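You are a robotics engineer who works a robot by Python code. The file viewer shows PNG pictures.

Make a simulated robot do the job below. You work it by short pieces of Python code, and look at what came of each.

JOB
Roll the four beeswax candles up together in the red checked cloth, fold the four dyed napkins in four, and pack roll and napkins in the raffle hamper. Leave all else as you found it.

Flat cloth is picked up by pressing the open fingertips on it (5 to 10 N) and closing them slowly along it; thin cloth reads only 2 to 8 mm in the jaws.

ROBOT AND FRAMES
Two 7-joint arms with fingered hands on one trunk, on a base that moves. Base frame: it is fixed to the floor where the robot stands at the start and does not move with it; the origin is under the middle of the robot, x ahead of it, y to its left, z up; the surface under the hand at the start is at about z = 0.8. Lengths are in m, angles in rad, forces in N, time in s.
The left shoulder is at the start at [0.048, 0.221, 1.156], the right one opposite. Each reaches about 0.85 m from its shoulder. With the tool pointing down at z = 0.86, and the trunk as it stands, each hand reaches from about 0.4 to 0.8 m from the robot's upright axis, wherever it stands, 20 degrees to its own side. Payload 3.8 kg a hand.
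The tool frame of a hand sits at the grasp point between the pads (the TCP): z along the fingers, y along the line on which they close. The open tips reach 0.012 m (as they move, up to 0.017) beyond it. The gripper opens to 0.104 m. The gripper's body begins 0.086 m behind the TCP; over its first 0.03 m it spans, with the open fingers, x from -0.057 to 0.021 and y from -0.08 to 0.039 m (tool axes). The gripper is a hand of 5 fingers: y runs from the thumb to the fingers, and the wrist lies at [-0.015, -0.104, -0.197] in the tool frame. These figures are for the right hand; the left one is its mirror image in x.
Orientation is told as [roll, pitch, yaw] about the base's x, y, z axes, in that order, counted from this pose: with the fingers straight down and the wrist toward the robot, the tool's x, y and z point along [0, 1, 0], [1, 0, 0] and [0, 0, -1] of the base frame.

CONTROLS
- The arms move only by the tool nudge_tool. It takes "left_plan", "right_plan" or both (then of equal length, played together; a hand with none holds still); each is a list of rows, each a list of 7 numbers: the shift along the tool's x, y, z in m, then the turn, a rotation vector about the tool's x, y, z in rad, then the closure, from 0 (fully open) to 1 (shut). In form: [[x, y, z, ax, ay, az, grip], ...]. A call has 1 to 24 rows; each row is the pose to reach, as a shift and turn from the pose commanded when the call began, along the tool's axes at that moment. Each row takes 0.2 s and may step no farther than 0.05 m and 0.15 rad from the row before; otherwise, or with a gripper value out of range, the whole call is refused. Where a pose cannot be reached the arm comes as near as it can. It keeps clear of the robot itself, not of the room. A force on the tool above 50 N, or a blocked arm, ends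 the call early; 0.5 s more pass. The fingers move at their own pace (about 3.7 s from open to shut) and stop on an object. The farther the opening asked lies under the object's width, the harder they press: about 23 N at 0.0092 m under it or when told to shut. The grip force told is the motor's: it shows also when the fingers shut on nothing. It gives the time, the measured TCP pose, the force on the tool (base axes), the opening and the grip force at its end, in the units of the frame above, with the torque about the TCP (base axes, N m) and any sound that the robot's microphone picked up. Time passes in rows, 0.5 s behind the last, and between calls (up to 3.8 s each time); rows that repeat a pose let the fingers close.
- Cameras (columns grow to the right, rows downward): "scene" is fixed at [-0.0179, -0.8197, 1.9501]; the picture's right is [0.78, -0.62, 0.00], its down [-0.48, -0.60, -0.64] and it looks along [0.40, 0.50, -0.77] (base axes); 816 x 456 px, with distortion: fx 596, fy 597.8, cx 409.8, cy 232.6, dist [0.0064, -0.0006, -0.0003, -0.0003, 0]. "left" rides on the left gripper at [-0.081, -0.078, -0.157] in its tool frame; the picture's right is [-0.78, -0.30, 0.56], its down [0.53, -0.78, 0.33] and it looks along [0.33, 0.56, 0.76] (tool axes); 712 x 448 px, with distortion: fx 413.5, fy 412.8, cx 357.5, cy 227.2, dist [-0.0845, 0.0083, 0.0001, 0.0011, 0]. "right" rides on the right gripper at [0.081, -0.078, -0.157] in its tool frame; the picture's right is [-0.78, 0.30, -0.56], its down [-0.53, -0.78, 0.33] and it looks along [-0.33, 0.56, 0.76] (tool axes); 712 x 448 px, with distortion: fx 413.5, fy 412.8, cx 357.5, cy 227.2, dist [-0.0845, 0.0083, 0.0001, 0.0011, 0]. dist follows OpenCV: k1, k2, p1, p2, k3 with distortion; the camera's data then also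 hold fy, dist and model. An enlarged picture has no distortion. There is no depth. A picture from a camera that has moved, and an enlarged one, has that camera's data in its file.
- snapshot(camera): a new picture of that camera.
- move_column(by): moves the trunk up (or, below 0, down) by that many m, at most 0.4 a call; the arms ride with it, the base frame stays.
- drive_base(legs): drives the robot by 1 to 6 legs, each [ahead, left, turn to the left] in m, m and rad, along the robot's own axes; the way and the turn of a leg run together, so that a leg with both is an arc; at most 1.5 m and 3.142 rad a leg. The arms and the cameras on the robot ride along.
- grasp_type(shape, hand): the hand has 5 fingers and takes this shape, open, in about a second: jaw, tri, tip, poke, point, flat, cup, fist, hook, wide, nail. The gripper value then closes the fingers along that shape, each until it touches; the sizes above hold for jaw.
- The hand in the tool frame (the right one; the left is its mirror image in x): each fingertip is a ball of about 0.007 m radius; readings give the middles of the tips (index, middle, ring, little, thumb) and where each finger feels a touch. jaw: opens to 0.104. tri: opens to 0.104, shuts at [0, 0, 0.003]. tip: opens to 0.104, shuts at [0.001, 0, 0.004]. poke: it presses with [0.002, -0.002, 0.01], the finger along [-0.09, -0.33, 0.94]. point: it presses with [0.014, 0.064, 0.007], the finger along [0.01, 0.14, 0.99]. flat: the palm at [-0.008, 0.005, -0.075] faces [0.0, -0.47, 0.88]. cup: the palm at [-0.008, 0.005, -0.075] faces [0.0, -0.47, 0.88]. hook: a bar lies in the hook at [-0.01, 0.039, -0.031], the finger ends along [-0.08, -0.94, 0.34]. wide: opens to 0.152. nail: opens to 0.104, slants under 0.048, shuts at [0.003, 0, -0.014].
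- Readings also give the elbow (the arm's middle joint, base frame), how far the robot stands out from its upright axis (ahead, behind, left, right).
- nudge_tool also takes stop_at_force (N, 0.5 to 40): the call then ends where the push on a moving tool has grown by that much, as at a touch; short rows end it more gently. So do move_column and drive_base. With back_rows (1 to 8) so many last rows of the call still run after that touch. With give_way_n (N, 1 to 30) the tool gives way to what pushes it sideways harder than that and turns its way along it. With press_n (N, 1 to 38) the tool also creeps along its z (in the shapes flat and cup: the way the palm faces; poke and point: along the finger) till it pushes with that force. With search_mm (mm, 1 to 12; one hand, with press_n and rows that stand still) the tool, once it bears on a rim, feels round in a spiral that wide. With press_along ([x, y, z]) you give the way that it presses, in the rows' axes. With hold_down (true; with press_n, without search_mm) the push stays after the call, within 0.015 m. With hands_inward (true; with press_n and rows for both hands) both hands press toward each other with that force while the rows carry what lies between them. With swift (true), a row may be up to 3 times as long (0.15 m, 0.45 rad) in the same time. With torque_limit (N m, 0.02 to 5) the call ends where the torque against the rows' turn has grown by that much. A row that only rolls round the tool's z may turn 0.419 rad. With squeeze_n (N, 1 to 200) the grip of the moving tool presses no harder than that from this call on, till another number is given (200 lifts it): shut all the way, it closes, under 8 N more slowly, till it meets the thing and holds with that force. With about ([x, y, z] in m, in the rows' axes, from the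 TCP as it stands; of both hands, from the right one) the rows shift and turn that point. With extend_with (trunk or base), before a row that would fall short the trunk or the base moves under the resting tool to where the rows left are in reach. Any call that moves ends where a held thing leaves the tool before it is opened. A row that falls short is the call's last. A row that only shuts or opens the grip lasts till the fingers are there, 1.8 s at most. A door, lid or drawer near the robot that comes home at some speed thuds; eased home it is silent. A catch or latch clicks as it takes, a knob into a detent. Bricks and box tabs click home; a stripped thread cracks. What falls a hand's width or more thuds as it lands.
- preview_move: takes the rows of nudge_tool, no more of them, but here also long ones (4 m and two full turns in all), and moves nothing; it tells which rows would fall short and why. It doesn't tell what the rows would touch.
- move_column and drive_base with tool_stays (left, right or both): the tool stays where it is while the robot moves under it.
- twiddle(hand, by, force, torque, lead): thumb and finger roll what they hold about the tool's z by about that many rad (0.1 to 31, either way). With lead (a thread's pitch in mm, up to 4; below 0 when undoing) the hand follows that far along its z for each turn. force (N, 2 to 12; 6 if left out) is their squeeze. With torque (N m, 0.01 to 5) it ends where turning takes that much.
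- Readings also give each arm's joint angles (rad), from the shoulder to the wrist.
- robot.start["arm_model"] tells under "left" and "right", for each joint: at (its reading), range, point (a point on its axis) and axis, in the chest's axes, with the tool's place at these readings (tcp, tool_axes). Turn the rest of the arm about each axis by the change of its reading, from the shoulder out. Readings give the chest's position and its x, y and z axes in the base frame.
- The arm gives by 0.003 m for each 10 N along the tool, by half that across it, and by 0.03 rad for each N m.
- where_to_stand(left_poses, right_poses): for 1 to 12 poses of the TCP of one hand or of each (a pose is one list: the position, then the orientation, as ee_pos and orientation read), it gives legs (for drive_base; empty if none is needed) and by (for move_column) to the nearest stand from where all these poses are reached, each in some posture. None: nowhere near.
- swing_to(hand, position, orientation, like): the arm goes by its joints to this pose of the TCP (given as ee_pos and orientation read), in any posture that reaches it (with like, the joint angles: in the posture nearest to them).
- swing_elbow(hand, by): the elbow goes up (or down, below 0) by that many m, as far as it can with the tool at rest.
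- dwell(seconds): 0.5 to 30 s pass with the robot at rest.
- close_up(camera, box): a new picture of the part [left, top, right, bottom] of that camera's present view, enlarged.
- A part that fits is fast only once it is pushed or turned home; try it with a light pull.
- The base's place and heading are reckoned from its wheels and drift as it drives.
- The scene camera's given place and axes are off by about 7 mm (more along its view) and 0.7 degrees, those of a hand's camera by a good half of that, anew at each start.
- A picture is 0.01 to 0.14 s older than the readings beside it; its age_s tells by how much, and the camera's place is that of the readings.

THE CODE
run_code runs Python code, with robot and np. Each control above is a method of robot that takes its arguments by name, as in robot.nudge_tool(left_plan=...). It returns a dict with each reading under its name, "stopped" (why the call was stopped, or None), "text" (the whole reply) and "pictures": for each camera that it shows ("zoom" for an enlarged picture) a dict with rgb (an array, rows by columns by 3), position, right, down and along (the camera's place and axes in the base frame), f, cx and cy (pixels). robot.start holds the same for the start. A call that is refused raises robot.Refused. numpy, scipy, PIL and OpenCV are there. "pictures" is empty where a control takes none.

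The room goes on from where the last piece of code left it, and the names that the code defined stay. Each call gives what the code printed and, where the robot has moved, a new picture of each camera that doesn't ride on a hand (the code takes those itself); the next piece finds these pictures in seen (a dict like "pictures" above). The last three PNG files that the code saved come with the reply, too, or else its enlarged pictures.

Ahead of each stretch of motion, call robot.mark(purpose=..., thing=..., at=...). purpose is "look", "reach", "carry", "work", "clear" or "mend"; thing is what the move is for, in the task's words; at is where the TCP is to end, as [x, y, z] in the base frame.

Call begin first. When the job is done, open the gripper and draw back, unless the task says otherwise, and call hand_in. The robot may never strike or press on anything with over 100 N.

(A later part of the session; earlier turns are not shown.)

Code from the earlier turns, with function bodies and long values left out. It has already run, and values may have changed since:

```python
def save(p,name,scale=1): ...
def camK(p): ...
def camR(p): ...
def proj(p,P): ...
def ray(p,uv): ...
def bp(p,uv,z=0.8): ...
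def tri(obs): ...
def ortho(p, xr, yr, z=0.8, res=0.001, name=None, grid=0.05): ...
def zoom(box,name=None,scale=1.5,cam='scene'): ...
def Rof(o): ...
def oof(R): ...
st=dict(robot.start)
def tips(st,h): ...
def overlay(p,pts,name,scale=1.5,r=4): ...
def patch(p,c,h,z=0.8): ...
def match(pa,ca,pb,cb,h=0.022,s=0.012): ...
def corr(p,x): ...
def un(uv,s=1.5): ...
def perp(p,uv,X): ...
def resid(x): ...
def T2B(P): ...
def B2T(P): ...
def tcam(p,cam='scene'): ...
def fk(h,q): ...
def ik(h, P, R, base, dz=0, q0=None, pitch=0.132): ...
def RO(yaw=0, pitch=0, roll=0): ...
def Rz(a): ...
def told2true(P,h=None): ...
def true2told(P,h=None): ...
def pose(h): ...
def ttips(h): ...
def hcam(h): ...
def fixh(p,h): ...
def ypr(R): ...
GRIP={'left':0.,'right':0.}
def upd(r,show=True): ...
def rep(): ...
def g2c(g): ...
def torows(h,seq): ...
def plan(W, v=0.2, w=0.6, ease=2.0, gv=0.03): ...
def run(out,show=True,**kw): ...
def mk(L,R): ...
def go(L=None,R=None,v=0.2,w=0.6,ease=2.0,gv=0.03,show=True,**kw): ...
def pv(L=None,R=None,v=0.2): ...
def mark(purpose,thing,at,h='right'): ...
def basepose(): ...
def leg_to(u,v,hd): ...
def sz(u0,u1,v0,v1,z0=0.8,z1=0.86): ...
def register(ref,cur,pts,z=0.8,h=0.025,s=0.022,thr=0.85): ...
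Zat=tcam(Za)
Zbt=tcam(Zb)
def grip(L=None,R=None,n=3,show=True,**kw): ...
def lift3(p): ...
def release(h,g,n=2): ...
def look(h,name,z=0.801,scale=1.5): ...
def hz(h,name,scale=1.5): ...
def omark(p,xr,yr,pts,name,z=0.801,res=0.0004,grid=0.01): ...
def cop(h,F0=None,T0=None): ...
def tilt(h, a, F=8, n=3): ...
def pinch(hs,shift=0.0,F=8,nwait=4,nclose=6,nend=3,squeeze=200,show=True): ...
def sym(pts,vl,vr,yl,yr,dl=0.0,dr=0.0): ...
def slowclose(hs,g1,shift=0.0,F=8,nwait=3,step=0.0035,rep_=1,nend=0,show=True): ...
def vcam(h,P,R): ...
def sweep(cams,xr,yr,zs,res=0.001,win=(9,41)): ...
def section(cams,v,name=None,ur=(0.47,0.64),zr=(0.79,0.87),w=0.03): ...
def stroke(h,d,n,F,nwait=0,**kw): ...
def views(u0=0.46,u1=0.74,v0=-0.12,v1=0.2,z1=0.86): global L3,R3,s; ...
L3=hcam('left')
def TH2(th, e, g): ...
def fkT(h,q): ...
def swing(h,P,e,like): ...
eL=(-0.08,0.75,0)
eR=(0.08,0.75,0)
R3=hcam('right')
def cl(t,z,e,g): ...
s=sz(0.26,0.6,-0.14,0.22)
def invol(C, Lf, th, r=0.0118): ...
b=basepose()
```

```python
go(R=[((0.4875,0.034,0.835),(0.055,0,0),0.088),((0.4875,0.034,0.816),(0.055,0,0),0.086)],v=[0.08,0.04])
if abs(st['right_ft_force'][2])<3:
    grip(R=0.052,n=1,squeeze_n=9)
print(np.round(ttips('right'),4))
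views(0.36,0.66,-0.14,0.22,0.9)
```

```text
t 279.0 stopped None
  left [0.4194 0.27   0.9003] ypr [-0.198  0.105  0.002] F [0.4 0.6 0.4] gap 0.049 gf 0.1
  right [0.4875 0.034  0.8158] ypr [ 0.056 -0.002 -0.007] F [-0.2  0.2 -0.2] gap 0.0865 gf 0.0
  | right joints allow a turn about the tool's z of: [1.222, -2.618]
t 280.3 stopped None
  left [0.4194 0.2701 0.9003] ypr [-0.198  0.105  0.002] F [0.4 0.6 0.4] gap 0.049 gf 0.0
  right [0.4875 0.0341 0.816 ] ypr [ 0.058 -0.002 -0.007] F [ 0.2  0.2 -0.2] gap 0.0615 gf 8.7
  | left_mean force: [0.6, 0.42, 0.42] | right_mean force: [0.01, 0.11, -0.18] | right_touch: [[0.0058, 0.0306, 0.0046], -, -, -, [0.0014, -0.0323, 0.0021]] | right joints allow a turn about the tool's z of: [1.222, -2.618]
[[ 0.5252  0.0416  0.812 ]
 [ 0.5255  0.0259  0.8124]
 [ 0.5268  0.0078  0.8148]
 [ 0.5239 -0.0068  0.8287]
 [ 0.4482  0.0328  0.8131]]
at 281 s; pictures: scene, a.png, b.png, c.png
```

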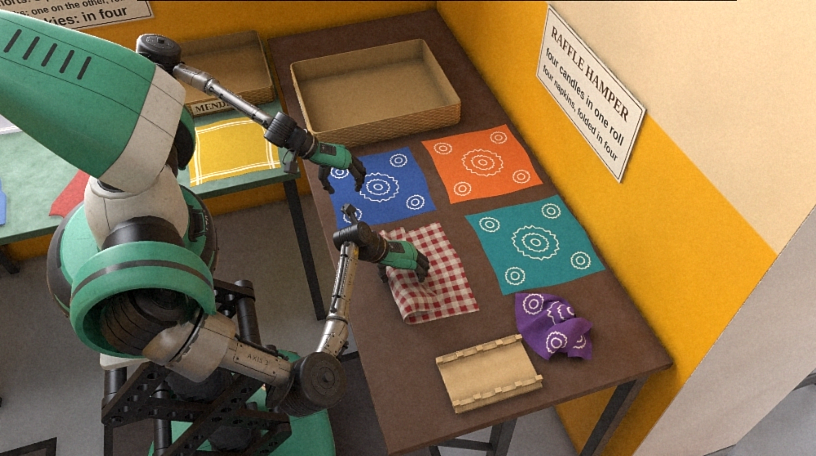

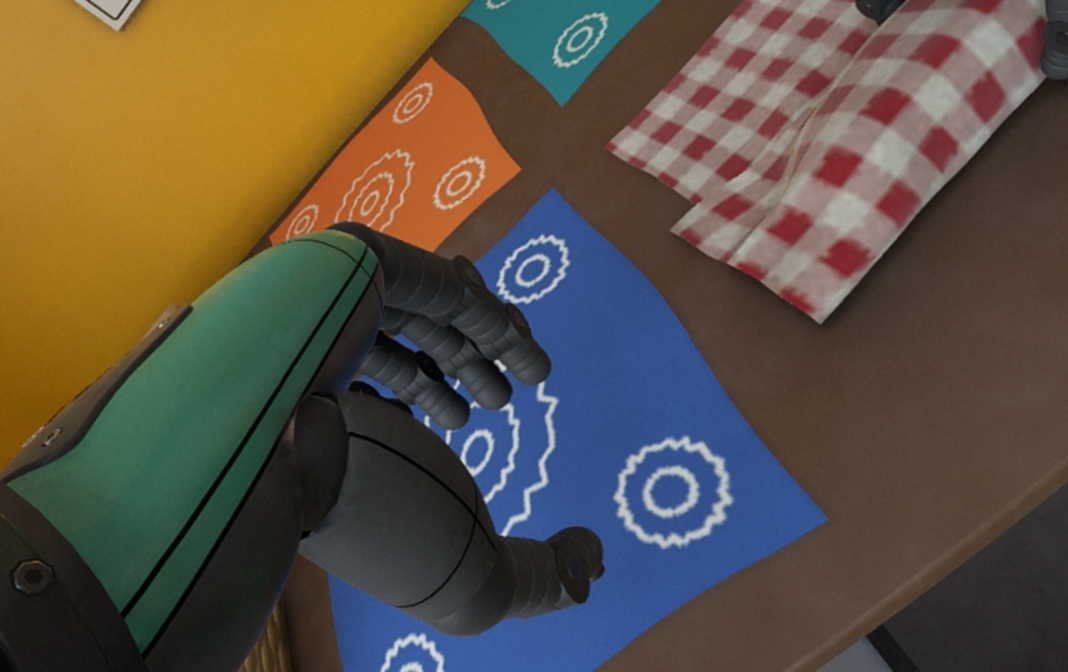

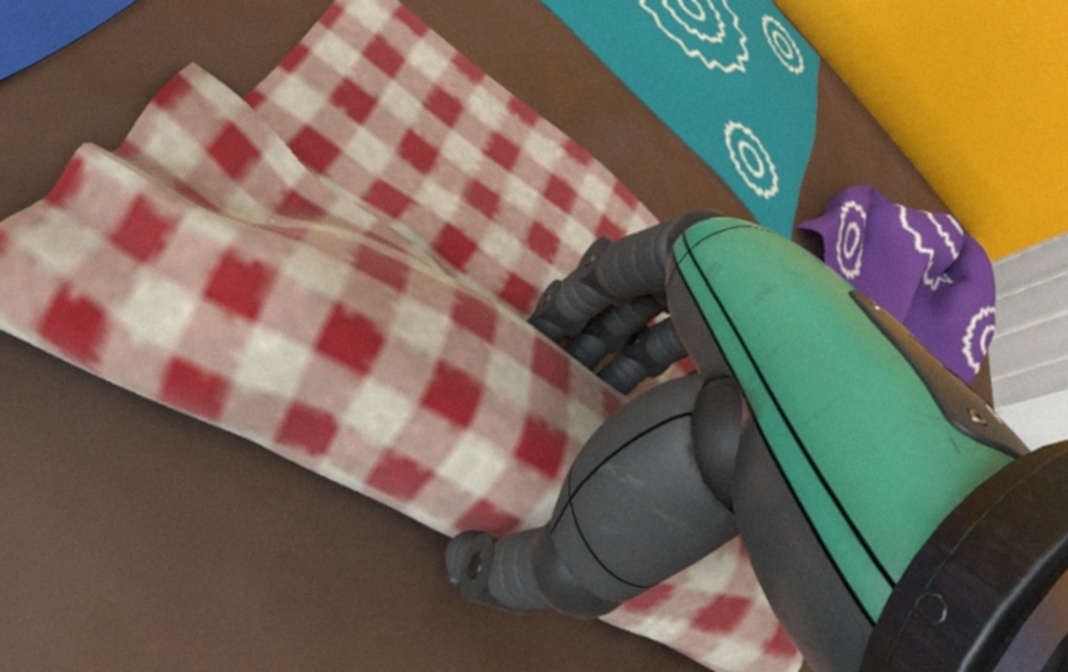

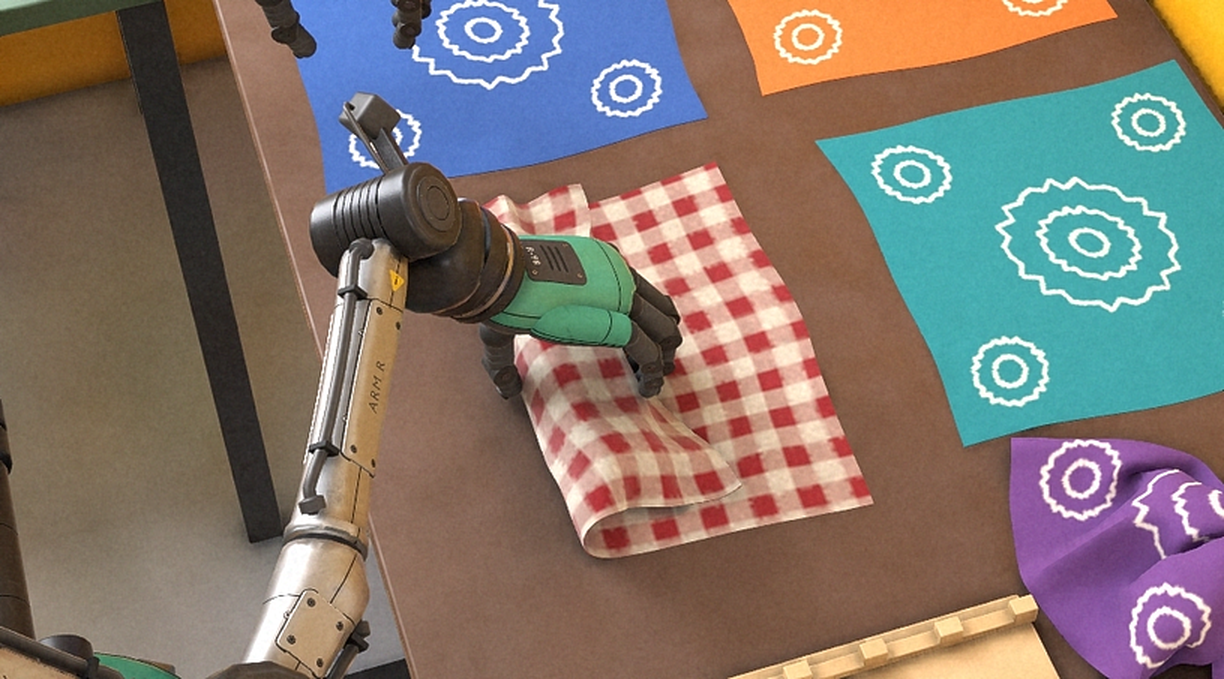

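```python
Wt=[((0.485,0.008,0.8165),(0.7,0,0)),((0.492,0.0,0.8165),(1.6,0,0)),((0.502,0.0,0.8165),(2.3,0,0)),((0.485,0.012,0.8165),(2.85,0,0)),((0.470,0.018,0.8165),(3.19,0,0))]
pv(R=Wt)
mark('work','candles in the red checked cloth',(0.47,0.018,0.8165))
go(R=Wt[:2],v=0.05,w=0.5)
views(0.28,0.7,-0.2,0.24,0.86)
```

```text
28 rows; every row is in reach
right fingertips at the last pose, as now bent (base frame): [[0.41, -0.14, 0.81], [0.415, -0.124, 0.81], [0.419, -0.108, 0.814], [0.429, -0.095, 0.826], [0.485, -0.159, 0.811]]
t 284.5 stopped None
  left [0.4194 0.2701 0.9003] ypr [-0.198  0.105  0.002] F [0.4 0.7 0.5] gap 0.049 gf 0.0
  right [ 0.4916 -0.0001  0.8171] ypr [1.59  0.009 0.003] F [-0.6 -0.2 -0.2] gap 0.0605 gf 9.0
  | right_touch: [[0.0064, 0.0319, 0.0043], -, -, -, [0.0005, -0.0321, 0.0044]] | right joints allow a turn about the tool's z of: [2.793, -1.222]
at 285 s; pictures: scene, a.png, b.png, c.png
```

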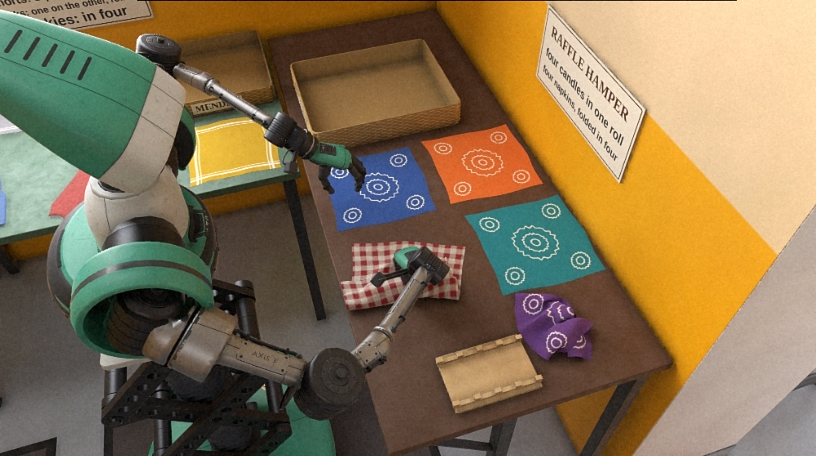

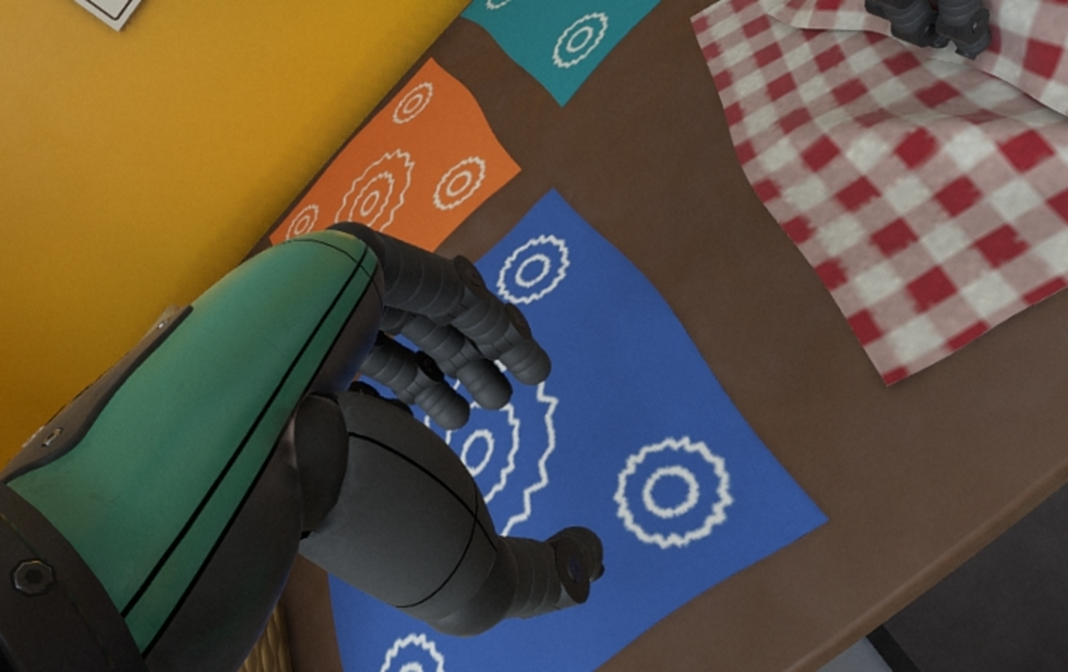

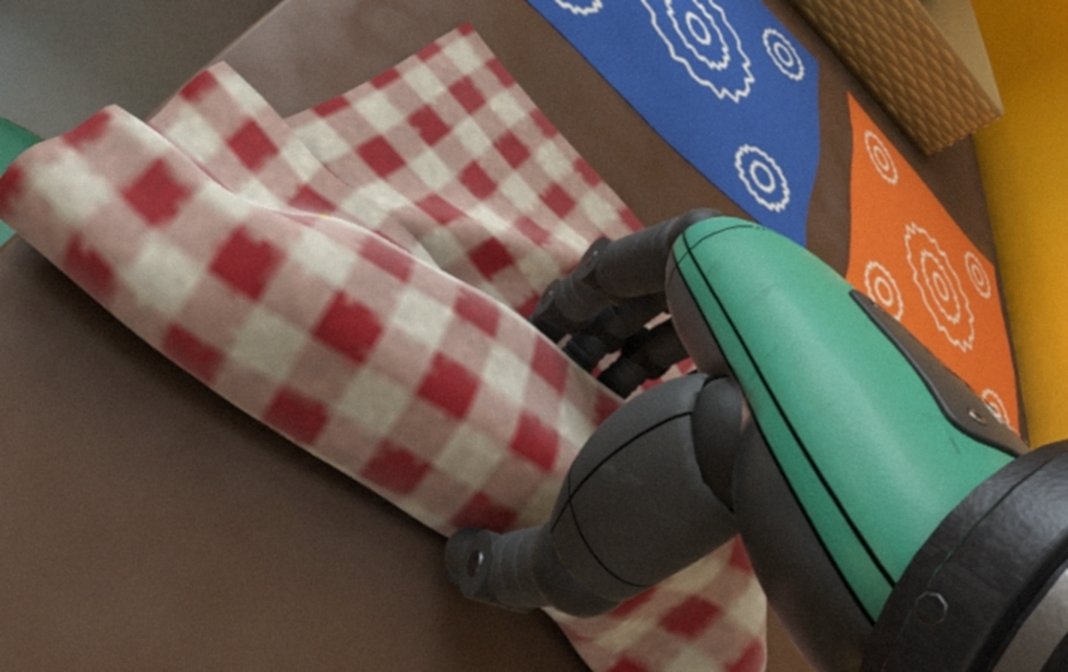

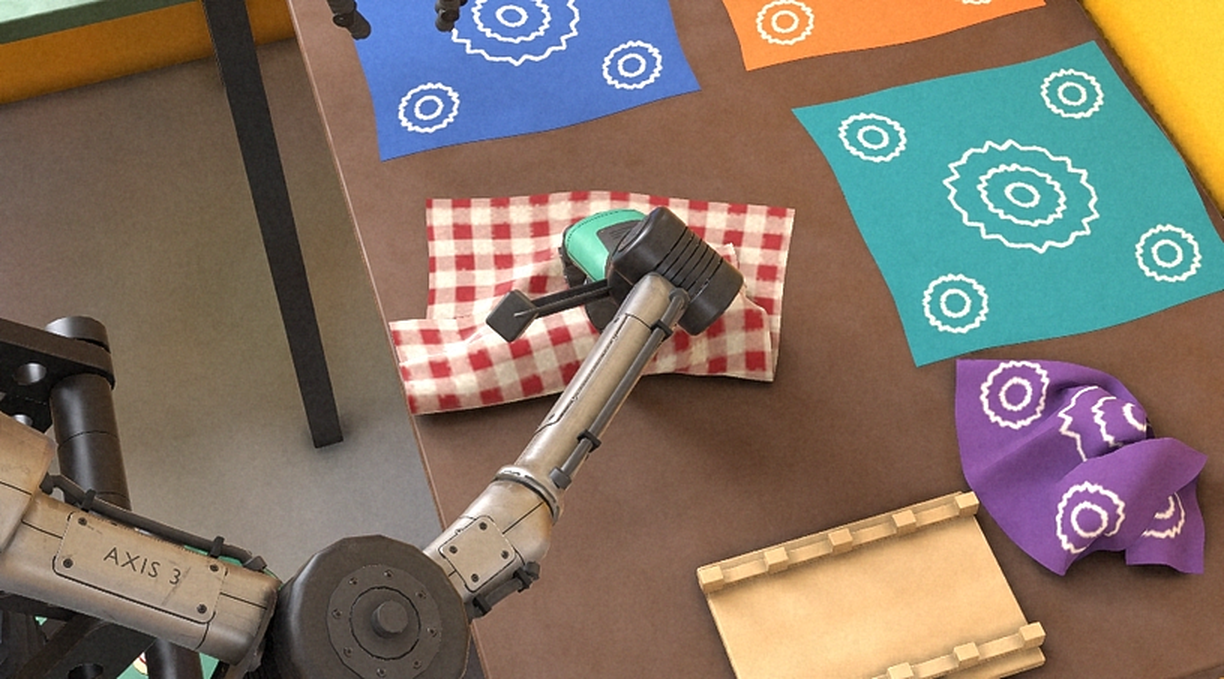

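```python
go(R=Wt[2:],v=0.05,w=0.5)
views(0.28,0.7,-0.2,0.24,0.86)
ortho(s,(0.28,0.6),(-0.18,0.22),z=0.802,res=0.0005,name='a.png',grid=0.02)
```

```text
t 288.5 stopped None
  left [0.4193 0.2703 0.9003] ypr [-0.198  0.105  0.002] F [0.4 0.7 0.5] gap 0.049 gf 0.1
  right [0.4695 0.0174 0.8169] ypr [-3.084 -0.     0.   ] F [1.4 0.4 2.8] gap 0.0605 gf 9.5
  | right_touch: [[0.006, 0.0323, 0.004], -, -, -, [0.0017, -0.0322, 0.0021]] | right joints allow a turn about the tool's z of: [5.236, -0.524]
at 289 s; pictures: scene, b.png, c.png, a.png
```

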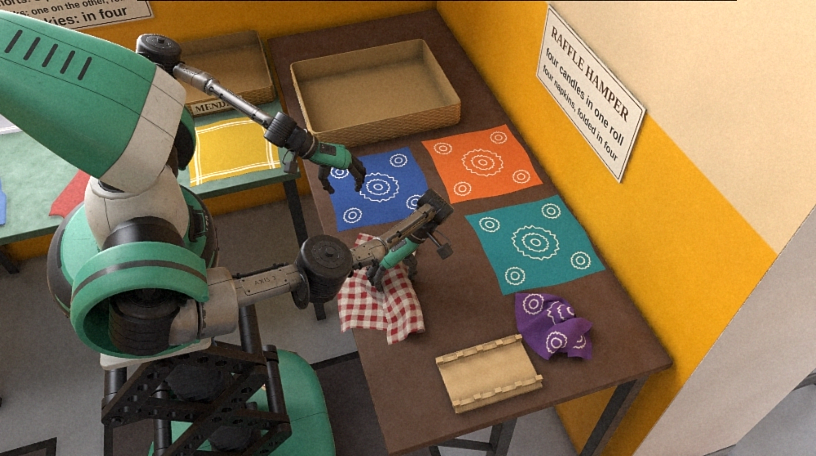

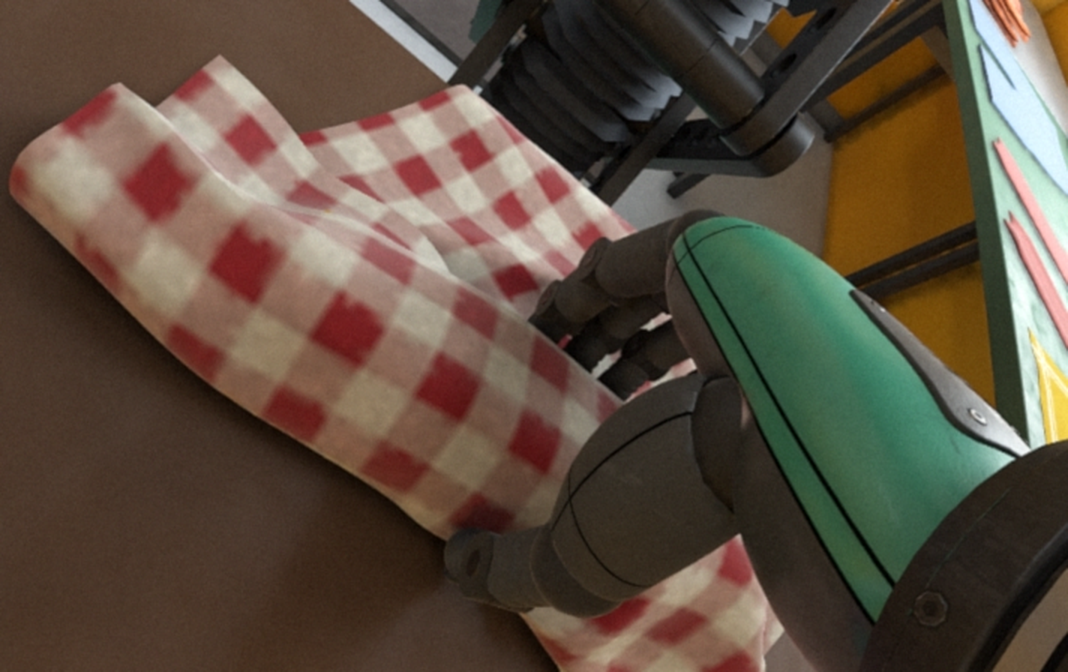

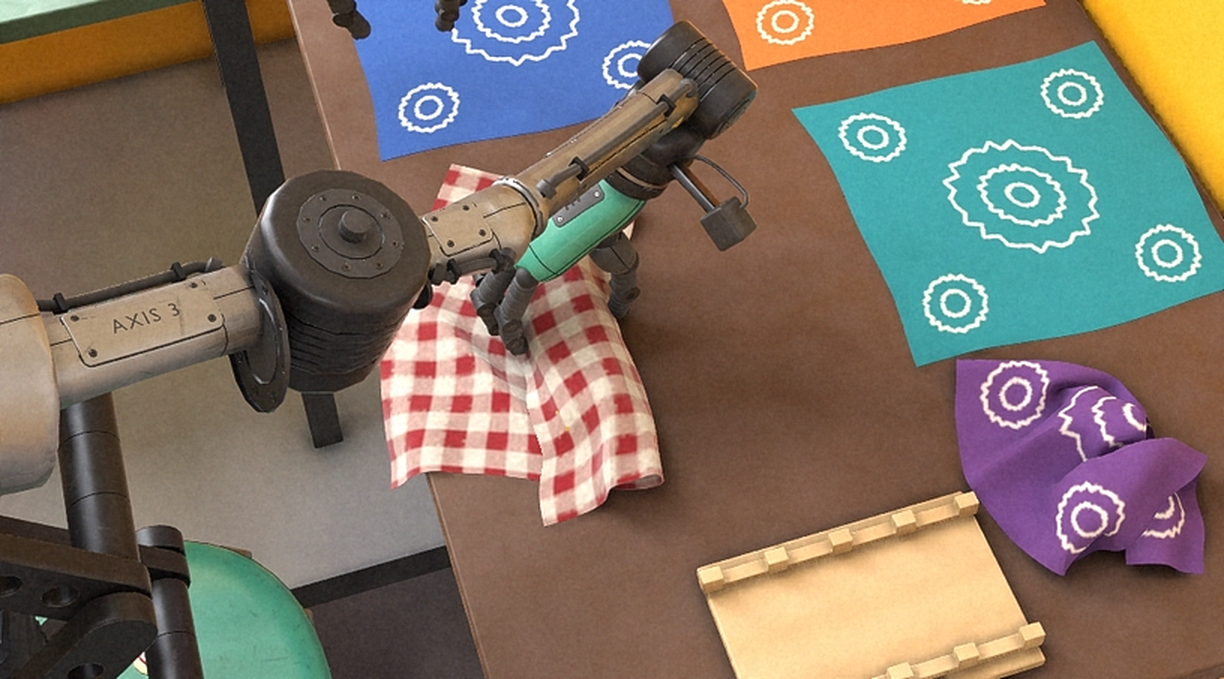

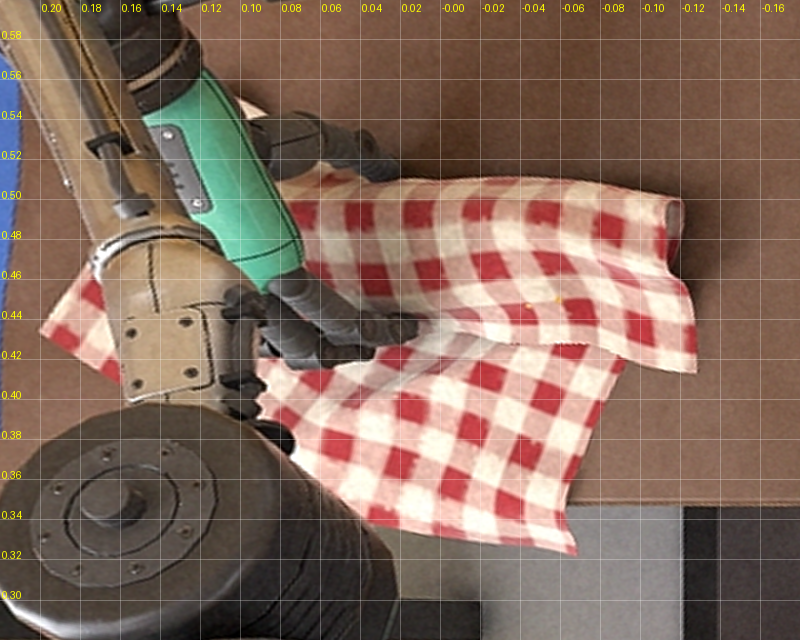

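```python
save(L3,'a.png',1.5)
ortho(L3,(0.28,0.6),(-0.10,0.26),z=0.802,res=0.0005,name='b.png',grid=0.02)
print(np.round(st['right_joint angles'],2),np.round(B2T(st['right_elbow']),2))
```

```text
[ 1.26 -0.18 -1.47  0.43  1.59 -1.84 -2.58] [ 0.31 -0.12  1.1 ]
at 289 s; pictures: a.png, b.png
```

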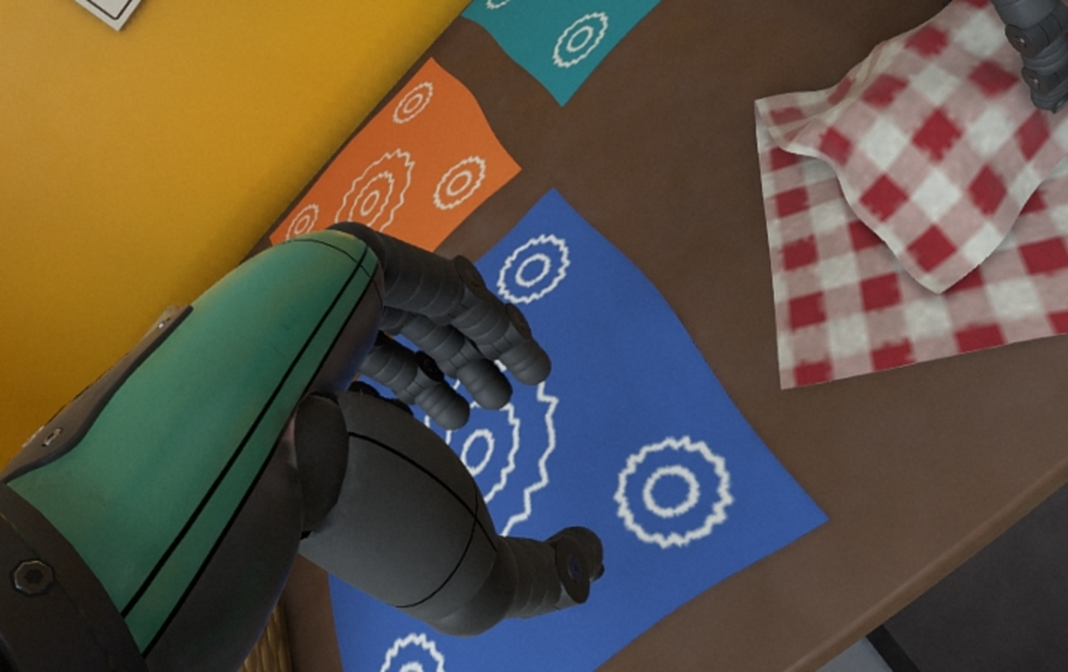

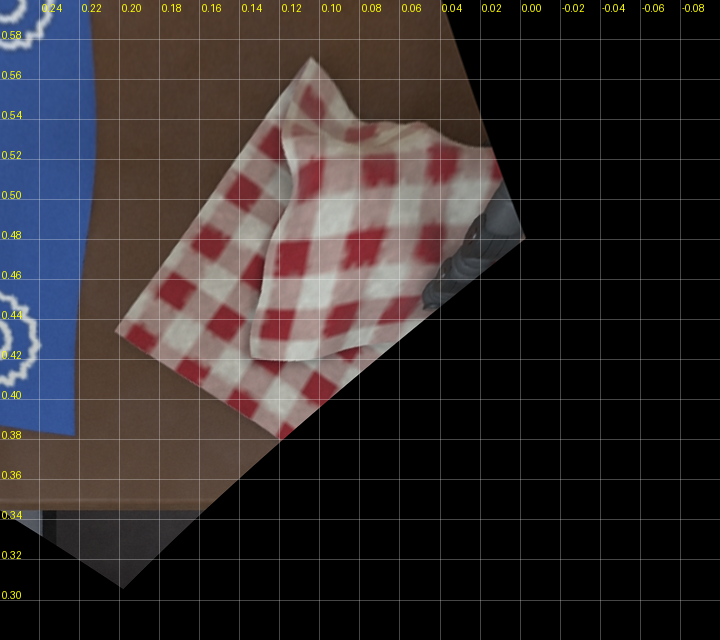

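```python
def hold(h,d=(0,0,0)):
    p,R=pose(h);return (p+d,None,None)
mark('mend','tail of the red checked cloth',(0.424,0.168,0.814),'left')
WL=[((0.42,0.19,0.865),(-0.5,-0.08),0.032),((0.424,0.168,0.835),(-0.6,-0.13),0.03),((0.424,0.168,0.820),(-0.6,-0.13),0.03)]
pv(L=WL+[((0.333,0.126,0.815),(-0.1,-0.13))])
go(L=WL,R=[hold('right',(0,0,0.001)),hold('right',(0,0,0.002)),hold('right',(0,0,0.002))],v=[0.15,0.1,0.05])
L3=hcam('left');omark(L3,(0.30,0.58),(0.0,0.26),ttips('left'),'a.png',z=0.802,res=0.0004);hz('left','b.png')
print(np.round(ttips('left'),3))
```

```text
13 rows; every row is in reach
left fingertips at the last pose, as now bent (base frame): [[0.384, -0.014, 0.808], [0.391, 0.001, 0.808], [0.399, 0.016, 0.812], [0.409, 0.028, 0.823], [0.33, 0.019, 0.817]]
t 290.8 stopped None
  left [0.4228 0.1674 0.8203] ypr [-0.6   -0.129 -0.005] F [0.3 0.6 0.6] gap 0.0295 gf 0.0
  right [0.4697 0.0177 0.8181] ypr [-3.086 -0.     0.   ] F [-0.9 -0.2 -0.5] gap 0.0605 gf 8.6
  | right_touch: [[0.0063, 0.0317, 0.004], -, -, -, [0.0019, -0.0323, 0.0043]] | left joints allow a turn about the tool's z of: [2.793, -1.396] | right joints allow a turn about the tool's z of: [5.236, -0.524]
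[[0.437 0.15  0.814]
 [0.447 0.164 0.814]
 [0.457 0.178 0.817]
 [0.469 0.188 0.829]
 [0.403 0.181 0.821]]
at 291 s; pictures: scene, a.png, b.png
```

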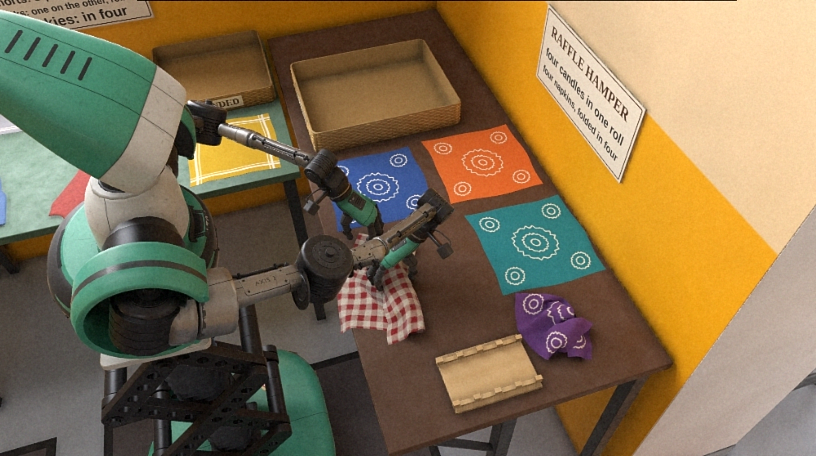

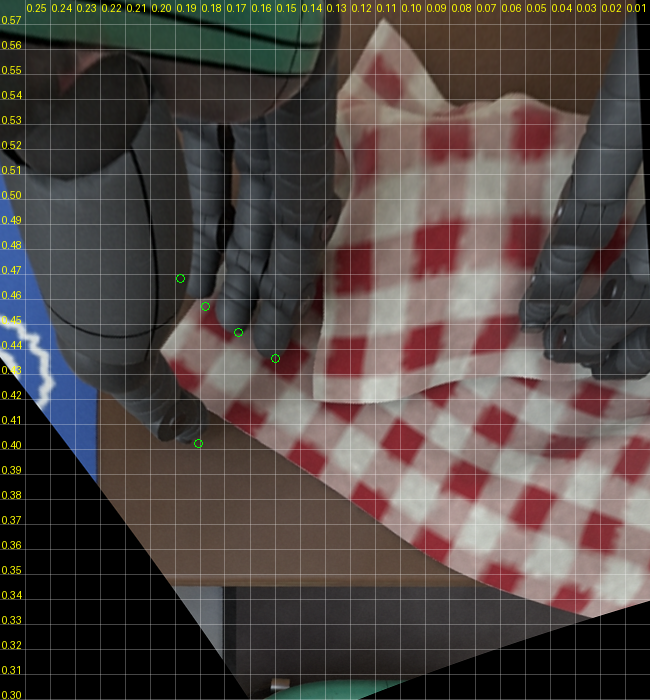

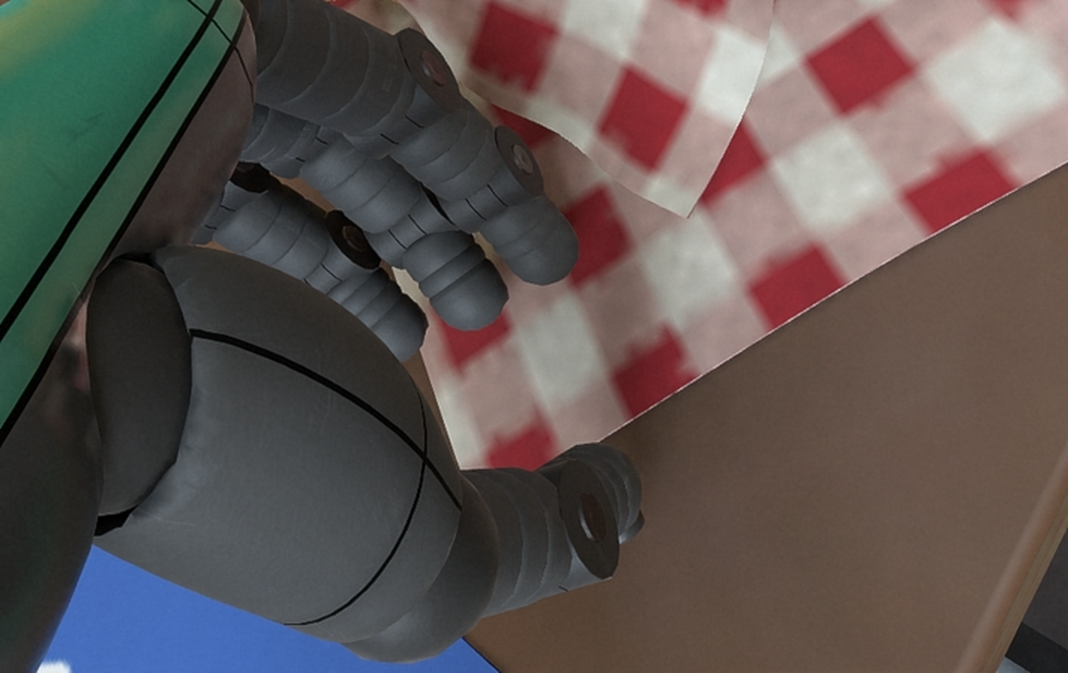

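```python
def drag(h,W,F=4,nwait=4,v=0.04,w=0.4,show=True):
    out=plan({h:W},v,w,1.0);p,R=pose(h)
    rows=[[0,0,0,0,0,0,GRIP[h]]]*nwait+torows(h,out[h]);assert len(rows)<=24,len(rows)
    GRIP[h]=rows[-1][6]
    return upd(robot.nudge_tool(**{h+'_plan':rows},press_n=F,press_along=list(map(float,R.T@np.array([0,0,-1.])))),show)
z0=pose('left')[0][2]
drag('left',[((0.385,0.153,z0),(-0.38,-0.13)),((0.345,0.130,z0),(-0.14,-0.13))],F=4,nwait=5)
print(np.round(ttips('left'),3))
views(0.28,0.7,-0.2,0.24,0.86)
ortho(s,(0.28,0.6),(-0.18,0.22),z=0.802,res=0.0005,name='d.png',grid=0.02)
omark(L3,(0.28,0.58),(-0.06,0.24),ttips('left'),'a.png',z=0.802,res=0.0004)
```

```text
t 294.7 stopped None
  left [0.3448 0.1307 0.8159] ypr [-0.141 -0.126 -0.002] F [1.7 0.4 2.6] gap 0.029 gf 0.0
  right [0.4696 0.0178 0.8183] ypr [-3.086 -0.     0.   ] F [-0.9 -0.   0. ] gap 0.0602 gf 9.1
  | right_touch: [[0.0058, 0.033, 0.0041], -, -, -, [0.0008, -0.0323, 0.004]] | left joints allow a turn about the tool's z of: [4.189, -1.047]
[[0.365 0.121 0.809]
 [0.368 0.139 0.81 ]
 [0.371 0.155 0.813]
 [0.377 0.169 0.825]
 [0.321 0.133 0.816]]
at 295 s; pictures: scene, c.png, d.png, a.png
```

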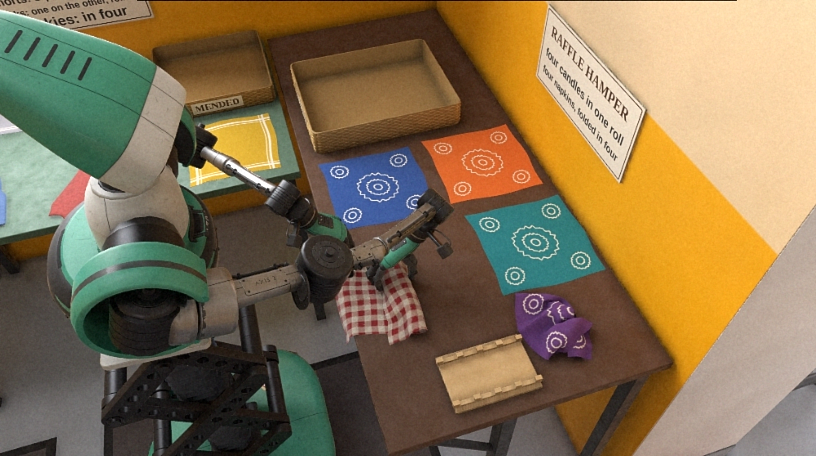

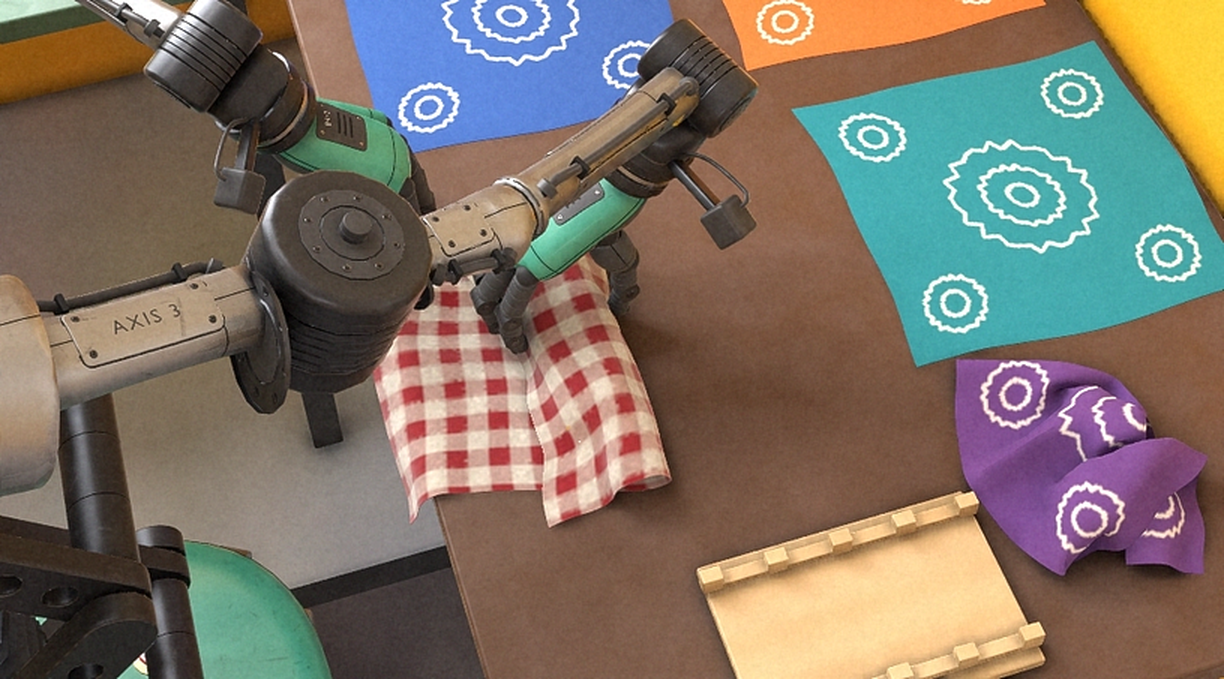

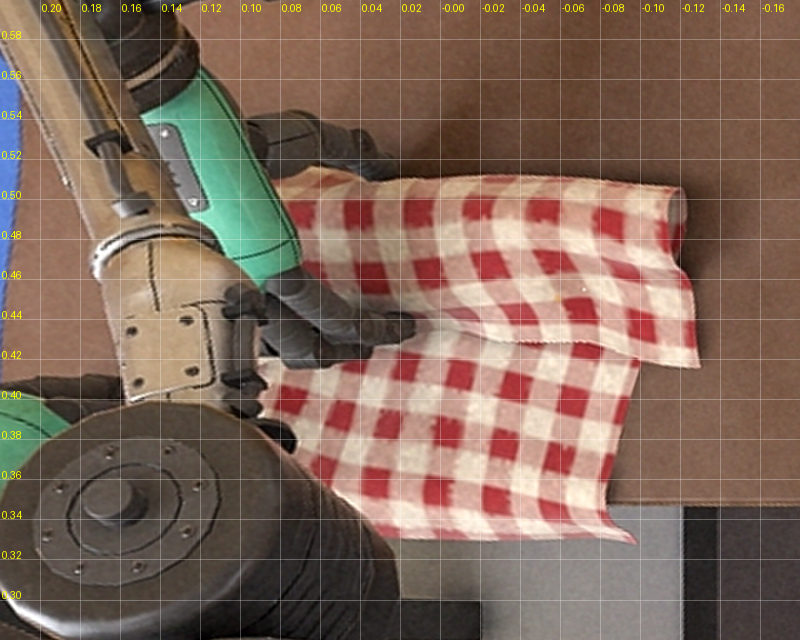

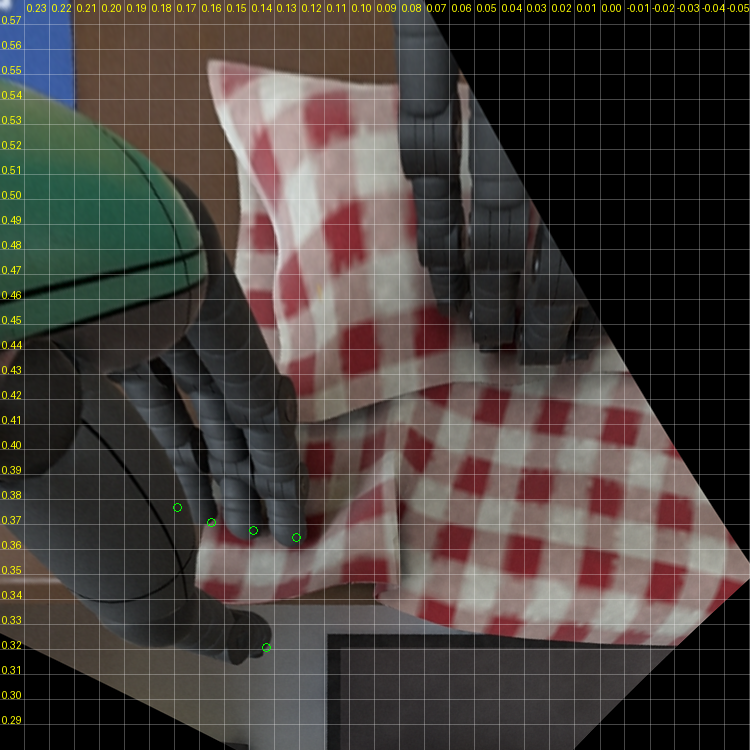

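```python
def goR_nowrap(W,**kw):
    # same as go for the right hand, but yaw taken near pi without wrapping
    y=ypr(pose('right')[1])[0]
    W2=[(w[0],(w[1][0]-(2*np.pi if y<0 else 0),*w[1][1:]),*w[2:]) for w in W]
    return go(R=W2,**kw)
goR_nowrap([((0.479,0.0,0.818),(3.29,0,0))],v=0.04,w=0.3,show=False)
z0=pose('left')[0][2]
drag('left',[((0.332,0.139,z0),(-0.08,-0.13))],F=4,nwait=1)
print(np.round(ttips('left'),3))
views(0.28,0.7,-0.2,0.24,0.86)
ortho(s,(0.28,0.6),(-0.18,0.22),z=0.802,res=0.0005,name='d.png',grid=0.02)
omark(L3,(0.28,0.58),(-0.06,0.24),ttips('left'),'a.png',z=0.802,res=0.0004)
```

```text
t 297.4 stopped None
  left [0.3336 0.1382 0.8167] ypr [-0.078 -0.126 -0.002] F [ 2.4 -1.1  4.5] gap 0.0288 gf 0.0
  right [ 0.4787 -0.0002  0.818 ] ypr [-2.997 -0.003  0.004] F [-1.7  1.3  0.2] gap 0.0605 gf 9.2
  | right_touch: [[0.0063, 0.0323, 0.0042], -, -, -, [-0.0004, -0.0319, 0.0028]] | left joints allow a turn about the tool's z of: [4.189, -1.047]
[[0.356 0.131 0.809]
 [0.356 0.148 0.811]
 [0.358 0.164 0.814]
 [0.363 0.178 0.825]
 [0.309 0.139 0.817]]
at 297 s; pictures: scene, c.png, d.png, a.png
```

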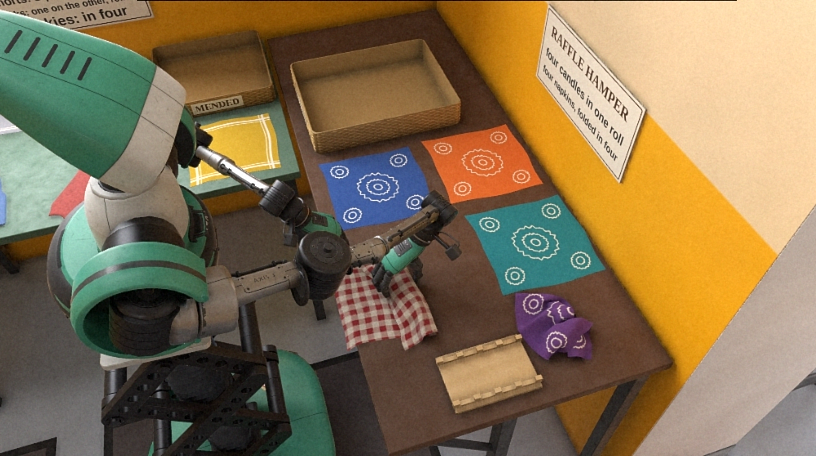

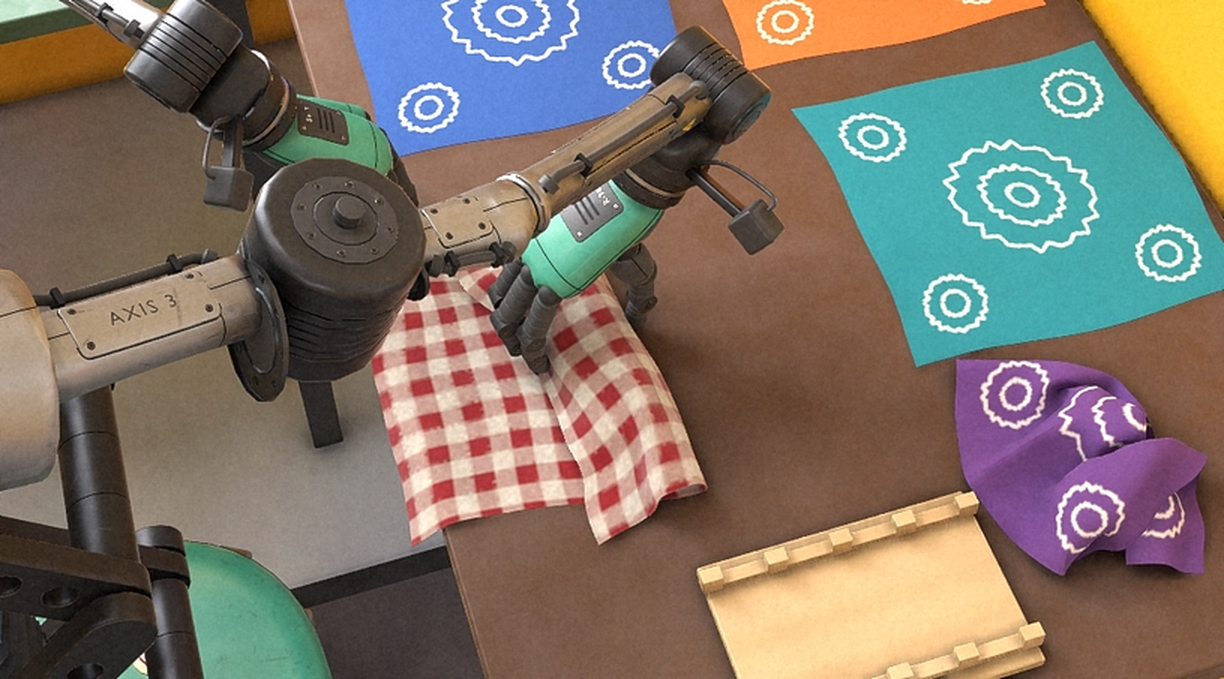

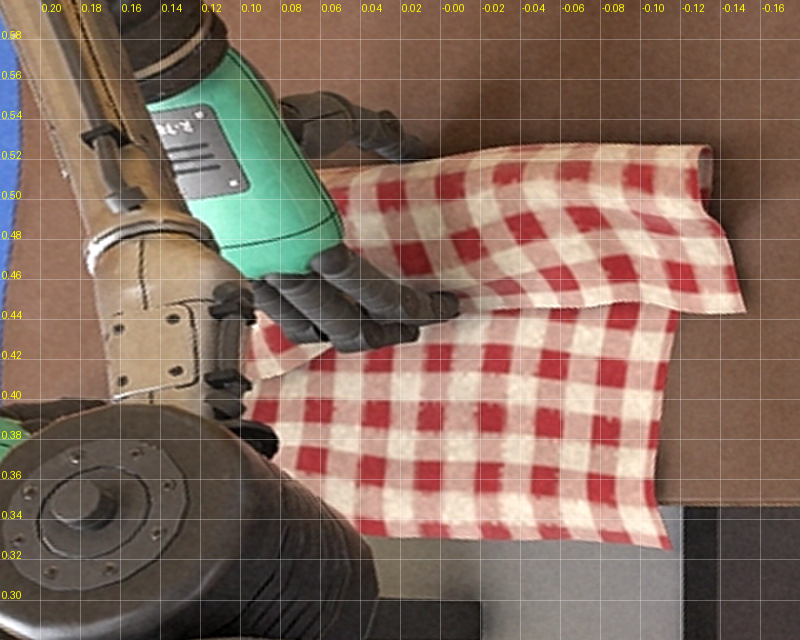

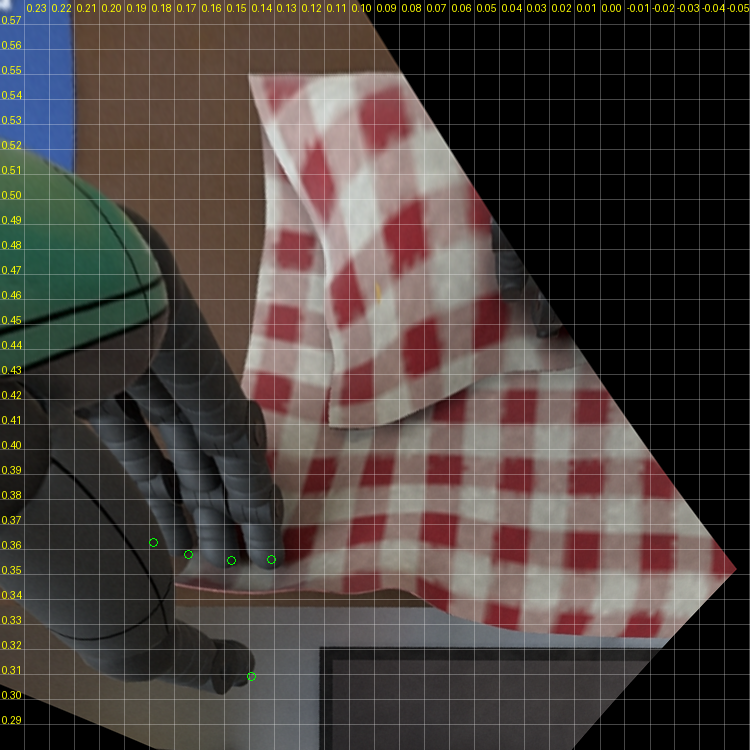

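```python
y0=ypr(pose('right')[1])[0];print(y0)
def plan2(W,y0fix,**kw):
    global ypr
    old=ypr
    def y2(R):
        e=old(R).copy()
        if e[0]<-2.0: e[0]+=2*np.pi
        return e
    ypr=y2
    try: return plan(W,**kw)
    finally: ypr=old
mark('clear','candles in the red checked cloth',(0.47,0.0,0.875))
release('right',0.076,1)
WR=[((0.477,0.0,0.845),(3.27,0,0),0.078),((0.465,-0.005,0.875),(3.15,0,0),0.078),((0.43,-0.04,0.89),(2.0,0,0),0.065),((0.38,-0.075,0.88),(0.7,0.2,0),0.055),((0.33,-0.086,0.84),(0.15,0.65),0.052),(TH2((0.298,-0.087,0.785),eR,0.052),eR,0.052),(TH2((0.300,-0.087,0.772),eR,0.052),eR,0.052)]
WL=[((0.334,0.139,0.83),(-0.08,-0.13),0.03),((0.33,0.142,0.845),(-0.08,0.0),0.04),((0.325,0.145,0.85),(-0.08,0.25),0.05),((0.32,0.145,0.845),(-0.08,0.5),0.052),((0.318,0.142,0.835),(-0.08,0.68),0.052),(TH2((0.298,0.14,0.785),eL,0.052),eL,0.052),(TH2((0.300,0.14,0.772),eL,0.052),eL,0.052)]
out=plan2({'left':WL,'right':WR},0,v=[0.08,0.1,0.2,0.2,0.15,0.12,0.06],w=0.65)
N=len(out['left']);idx=np.unique(np.linspace(0,N-1,24).round().astype(int))
r=robot.preview_move(**{h+'_plan':torows(h,[s_[i] for i in idx]) for h,s_ in out.items()});print(N,r['text'])
```

```text
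-2.997415517901775
33 left hand would fall short: row 9, 10 (row 9: joint 4 at its end (1 is at the shoulder); short by 0.003 m and 0.035 rad; another posture of the arm reaches the last pose; with extend_with the robot looks for a place from which the rows are in reach)
right hand would fall short: row 22, 23, 24 (row 22: joint 3, 6 at its end (1 is at the shoulder); short by 0.003 m and 0.82 rad; another posture of the arm reaches the last pose; with extend_with the robot looks for a place from which the rows are in reach)
left fingertips at the last pose, as now bent (base frame): [[0.369, 0.006, 0.808], [0.376, 0.02, 0.808], [0.381, 0.038, 0.812], [0.382, 0.054, 0.822], [0.341, 0.025, 0.778]]
right fingertips at the last pose, as now bent (base frame): [[0.311, -0.196, 0.823], [0.306, -0.213, 0.823], [0.299, -0.228, 0.825], [0.287, -0.241, 0.837], [0.244, -0.184, 0.761]]
at 299 s; pictures: scene
```

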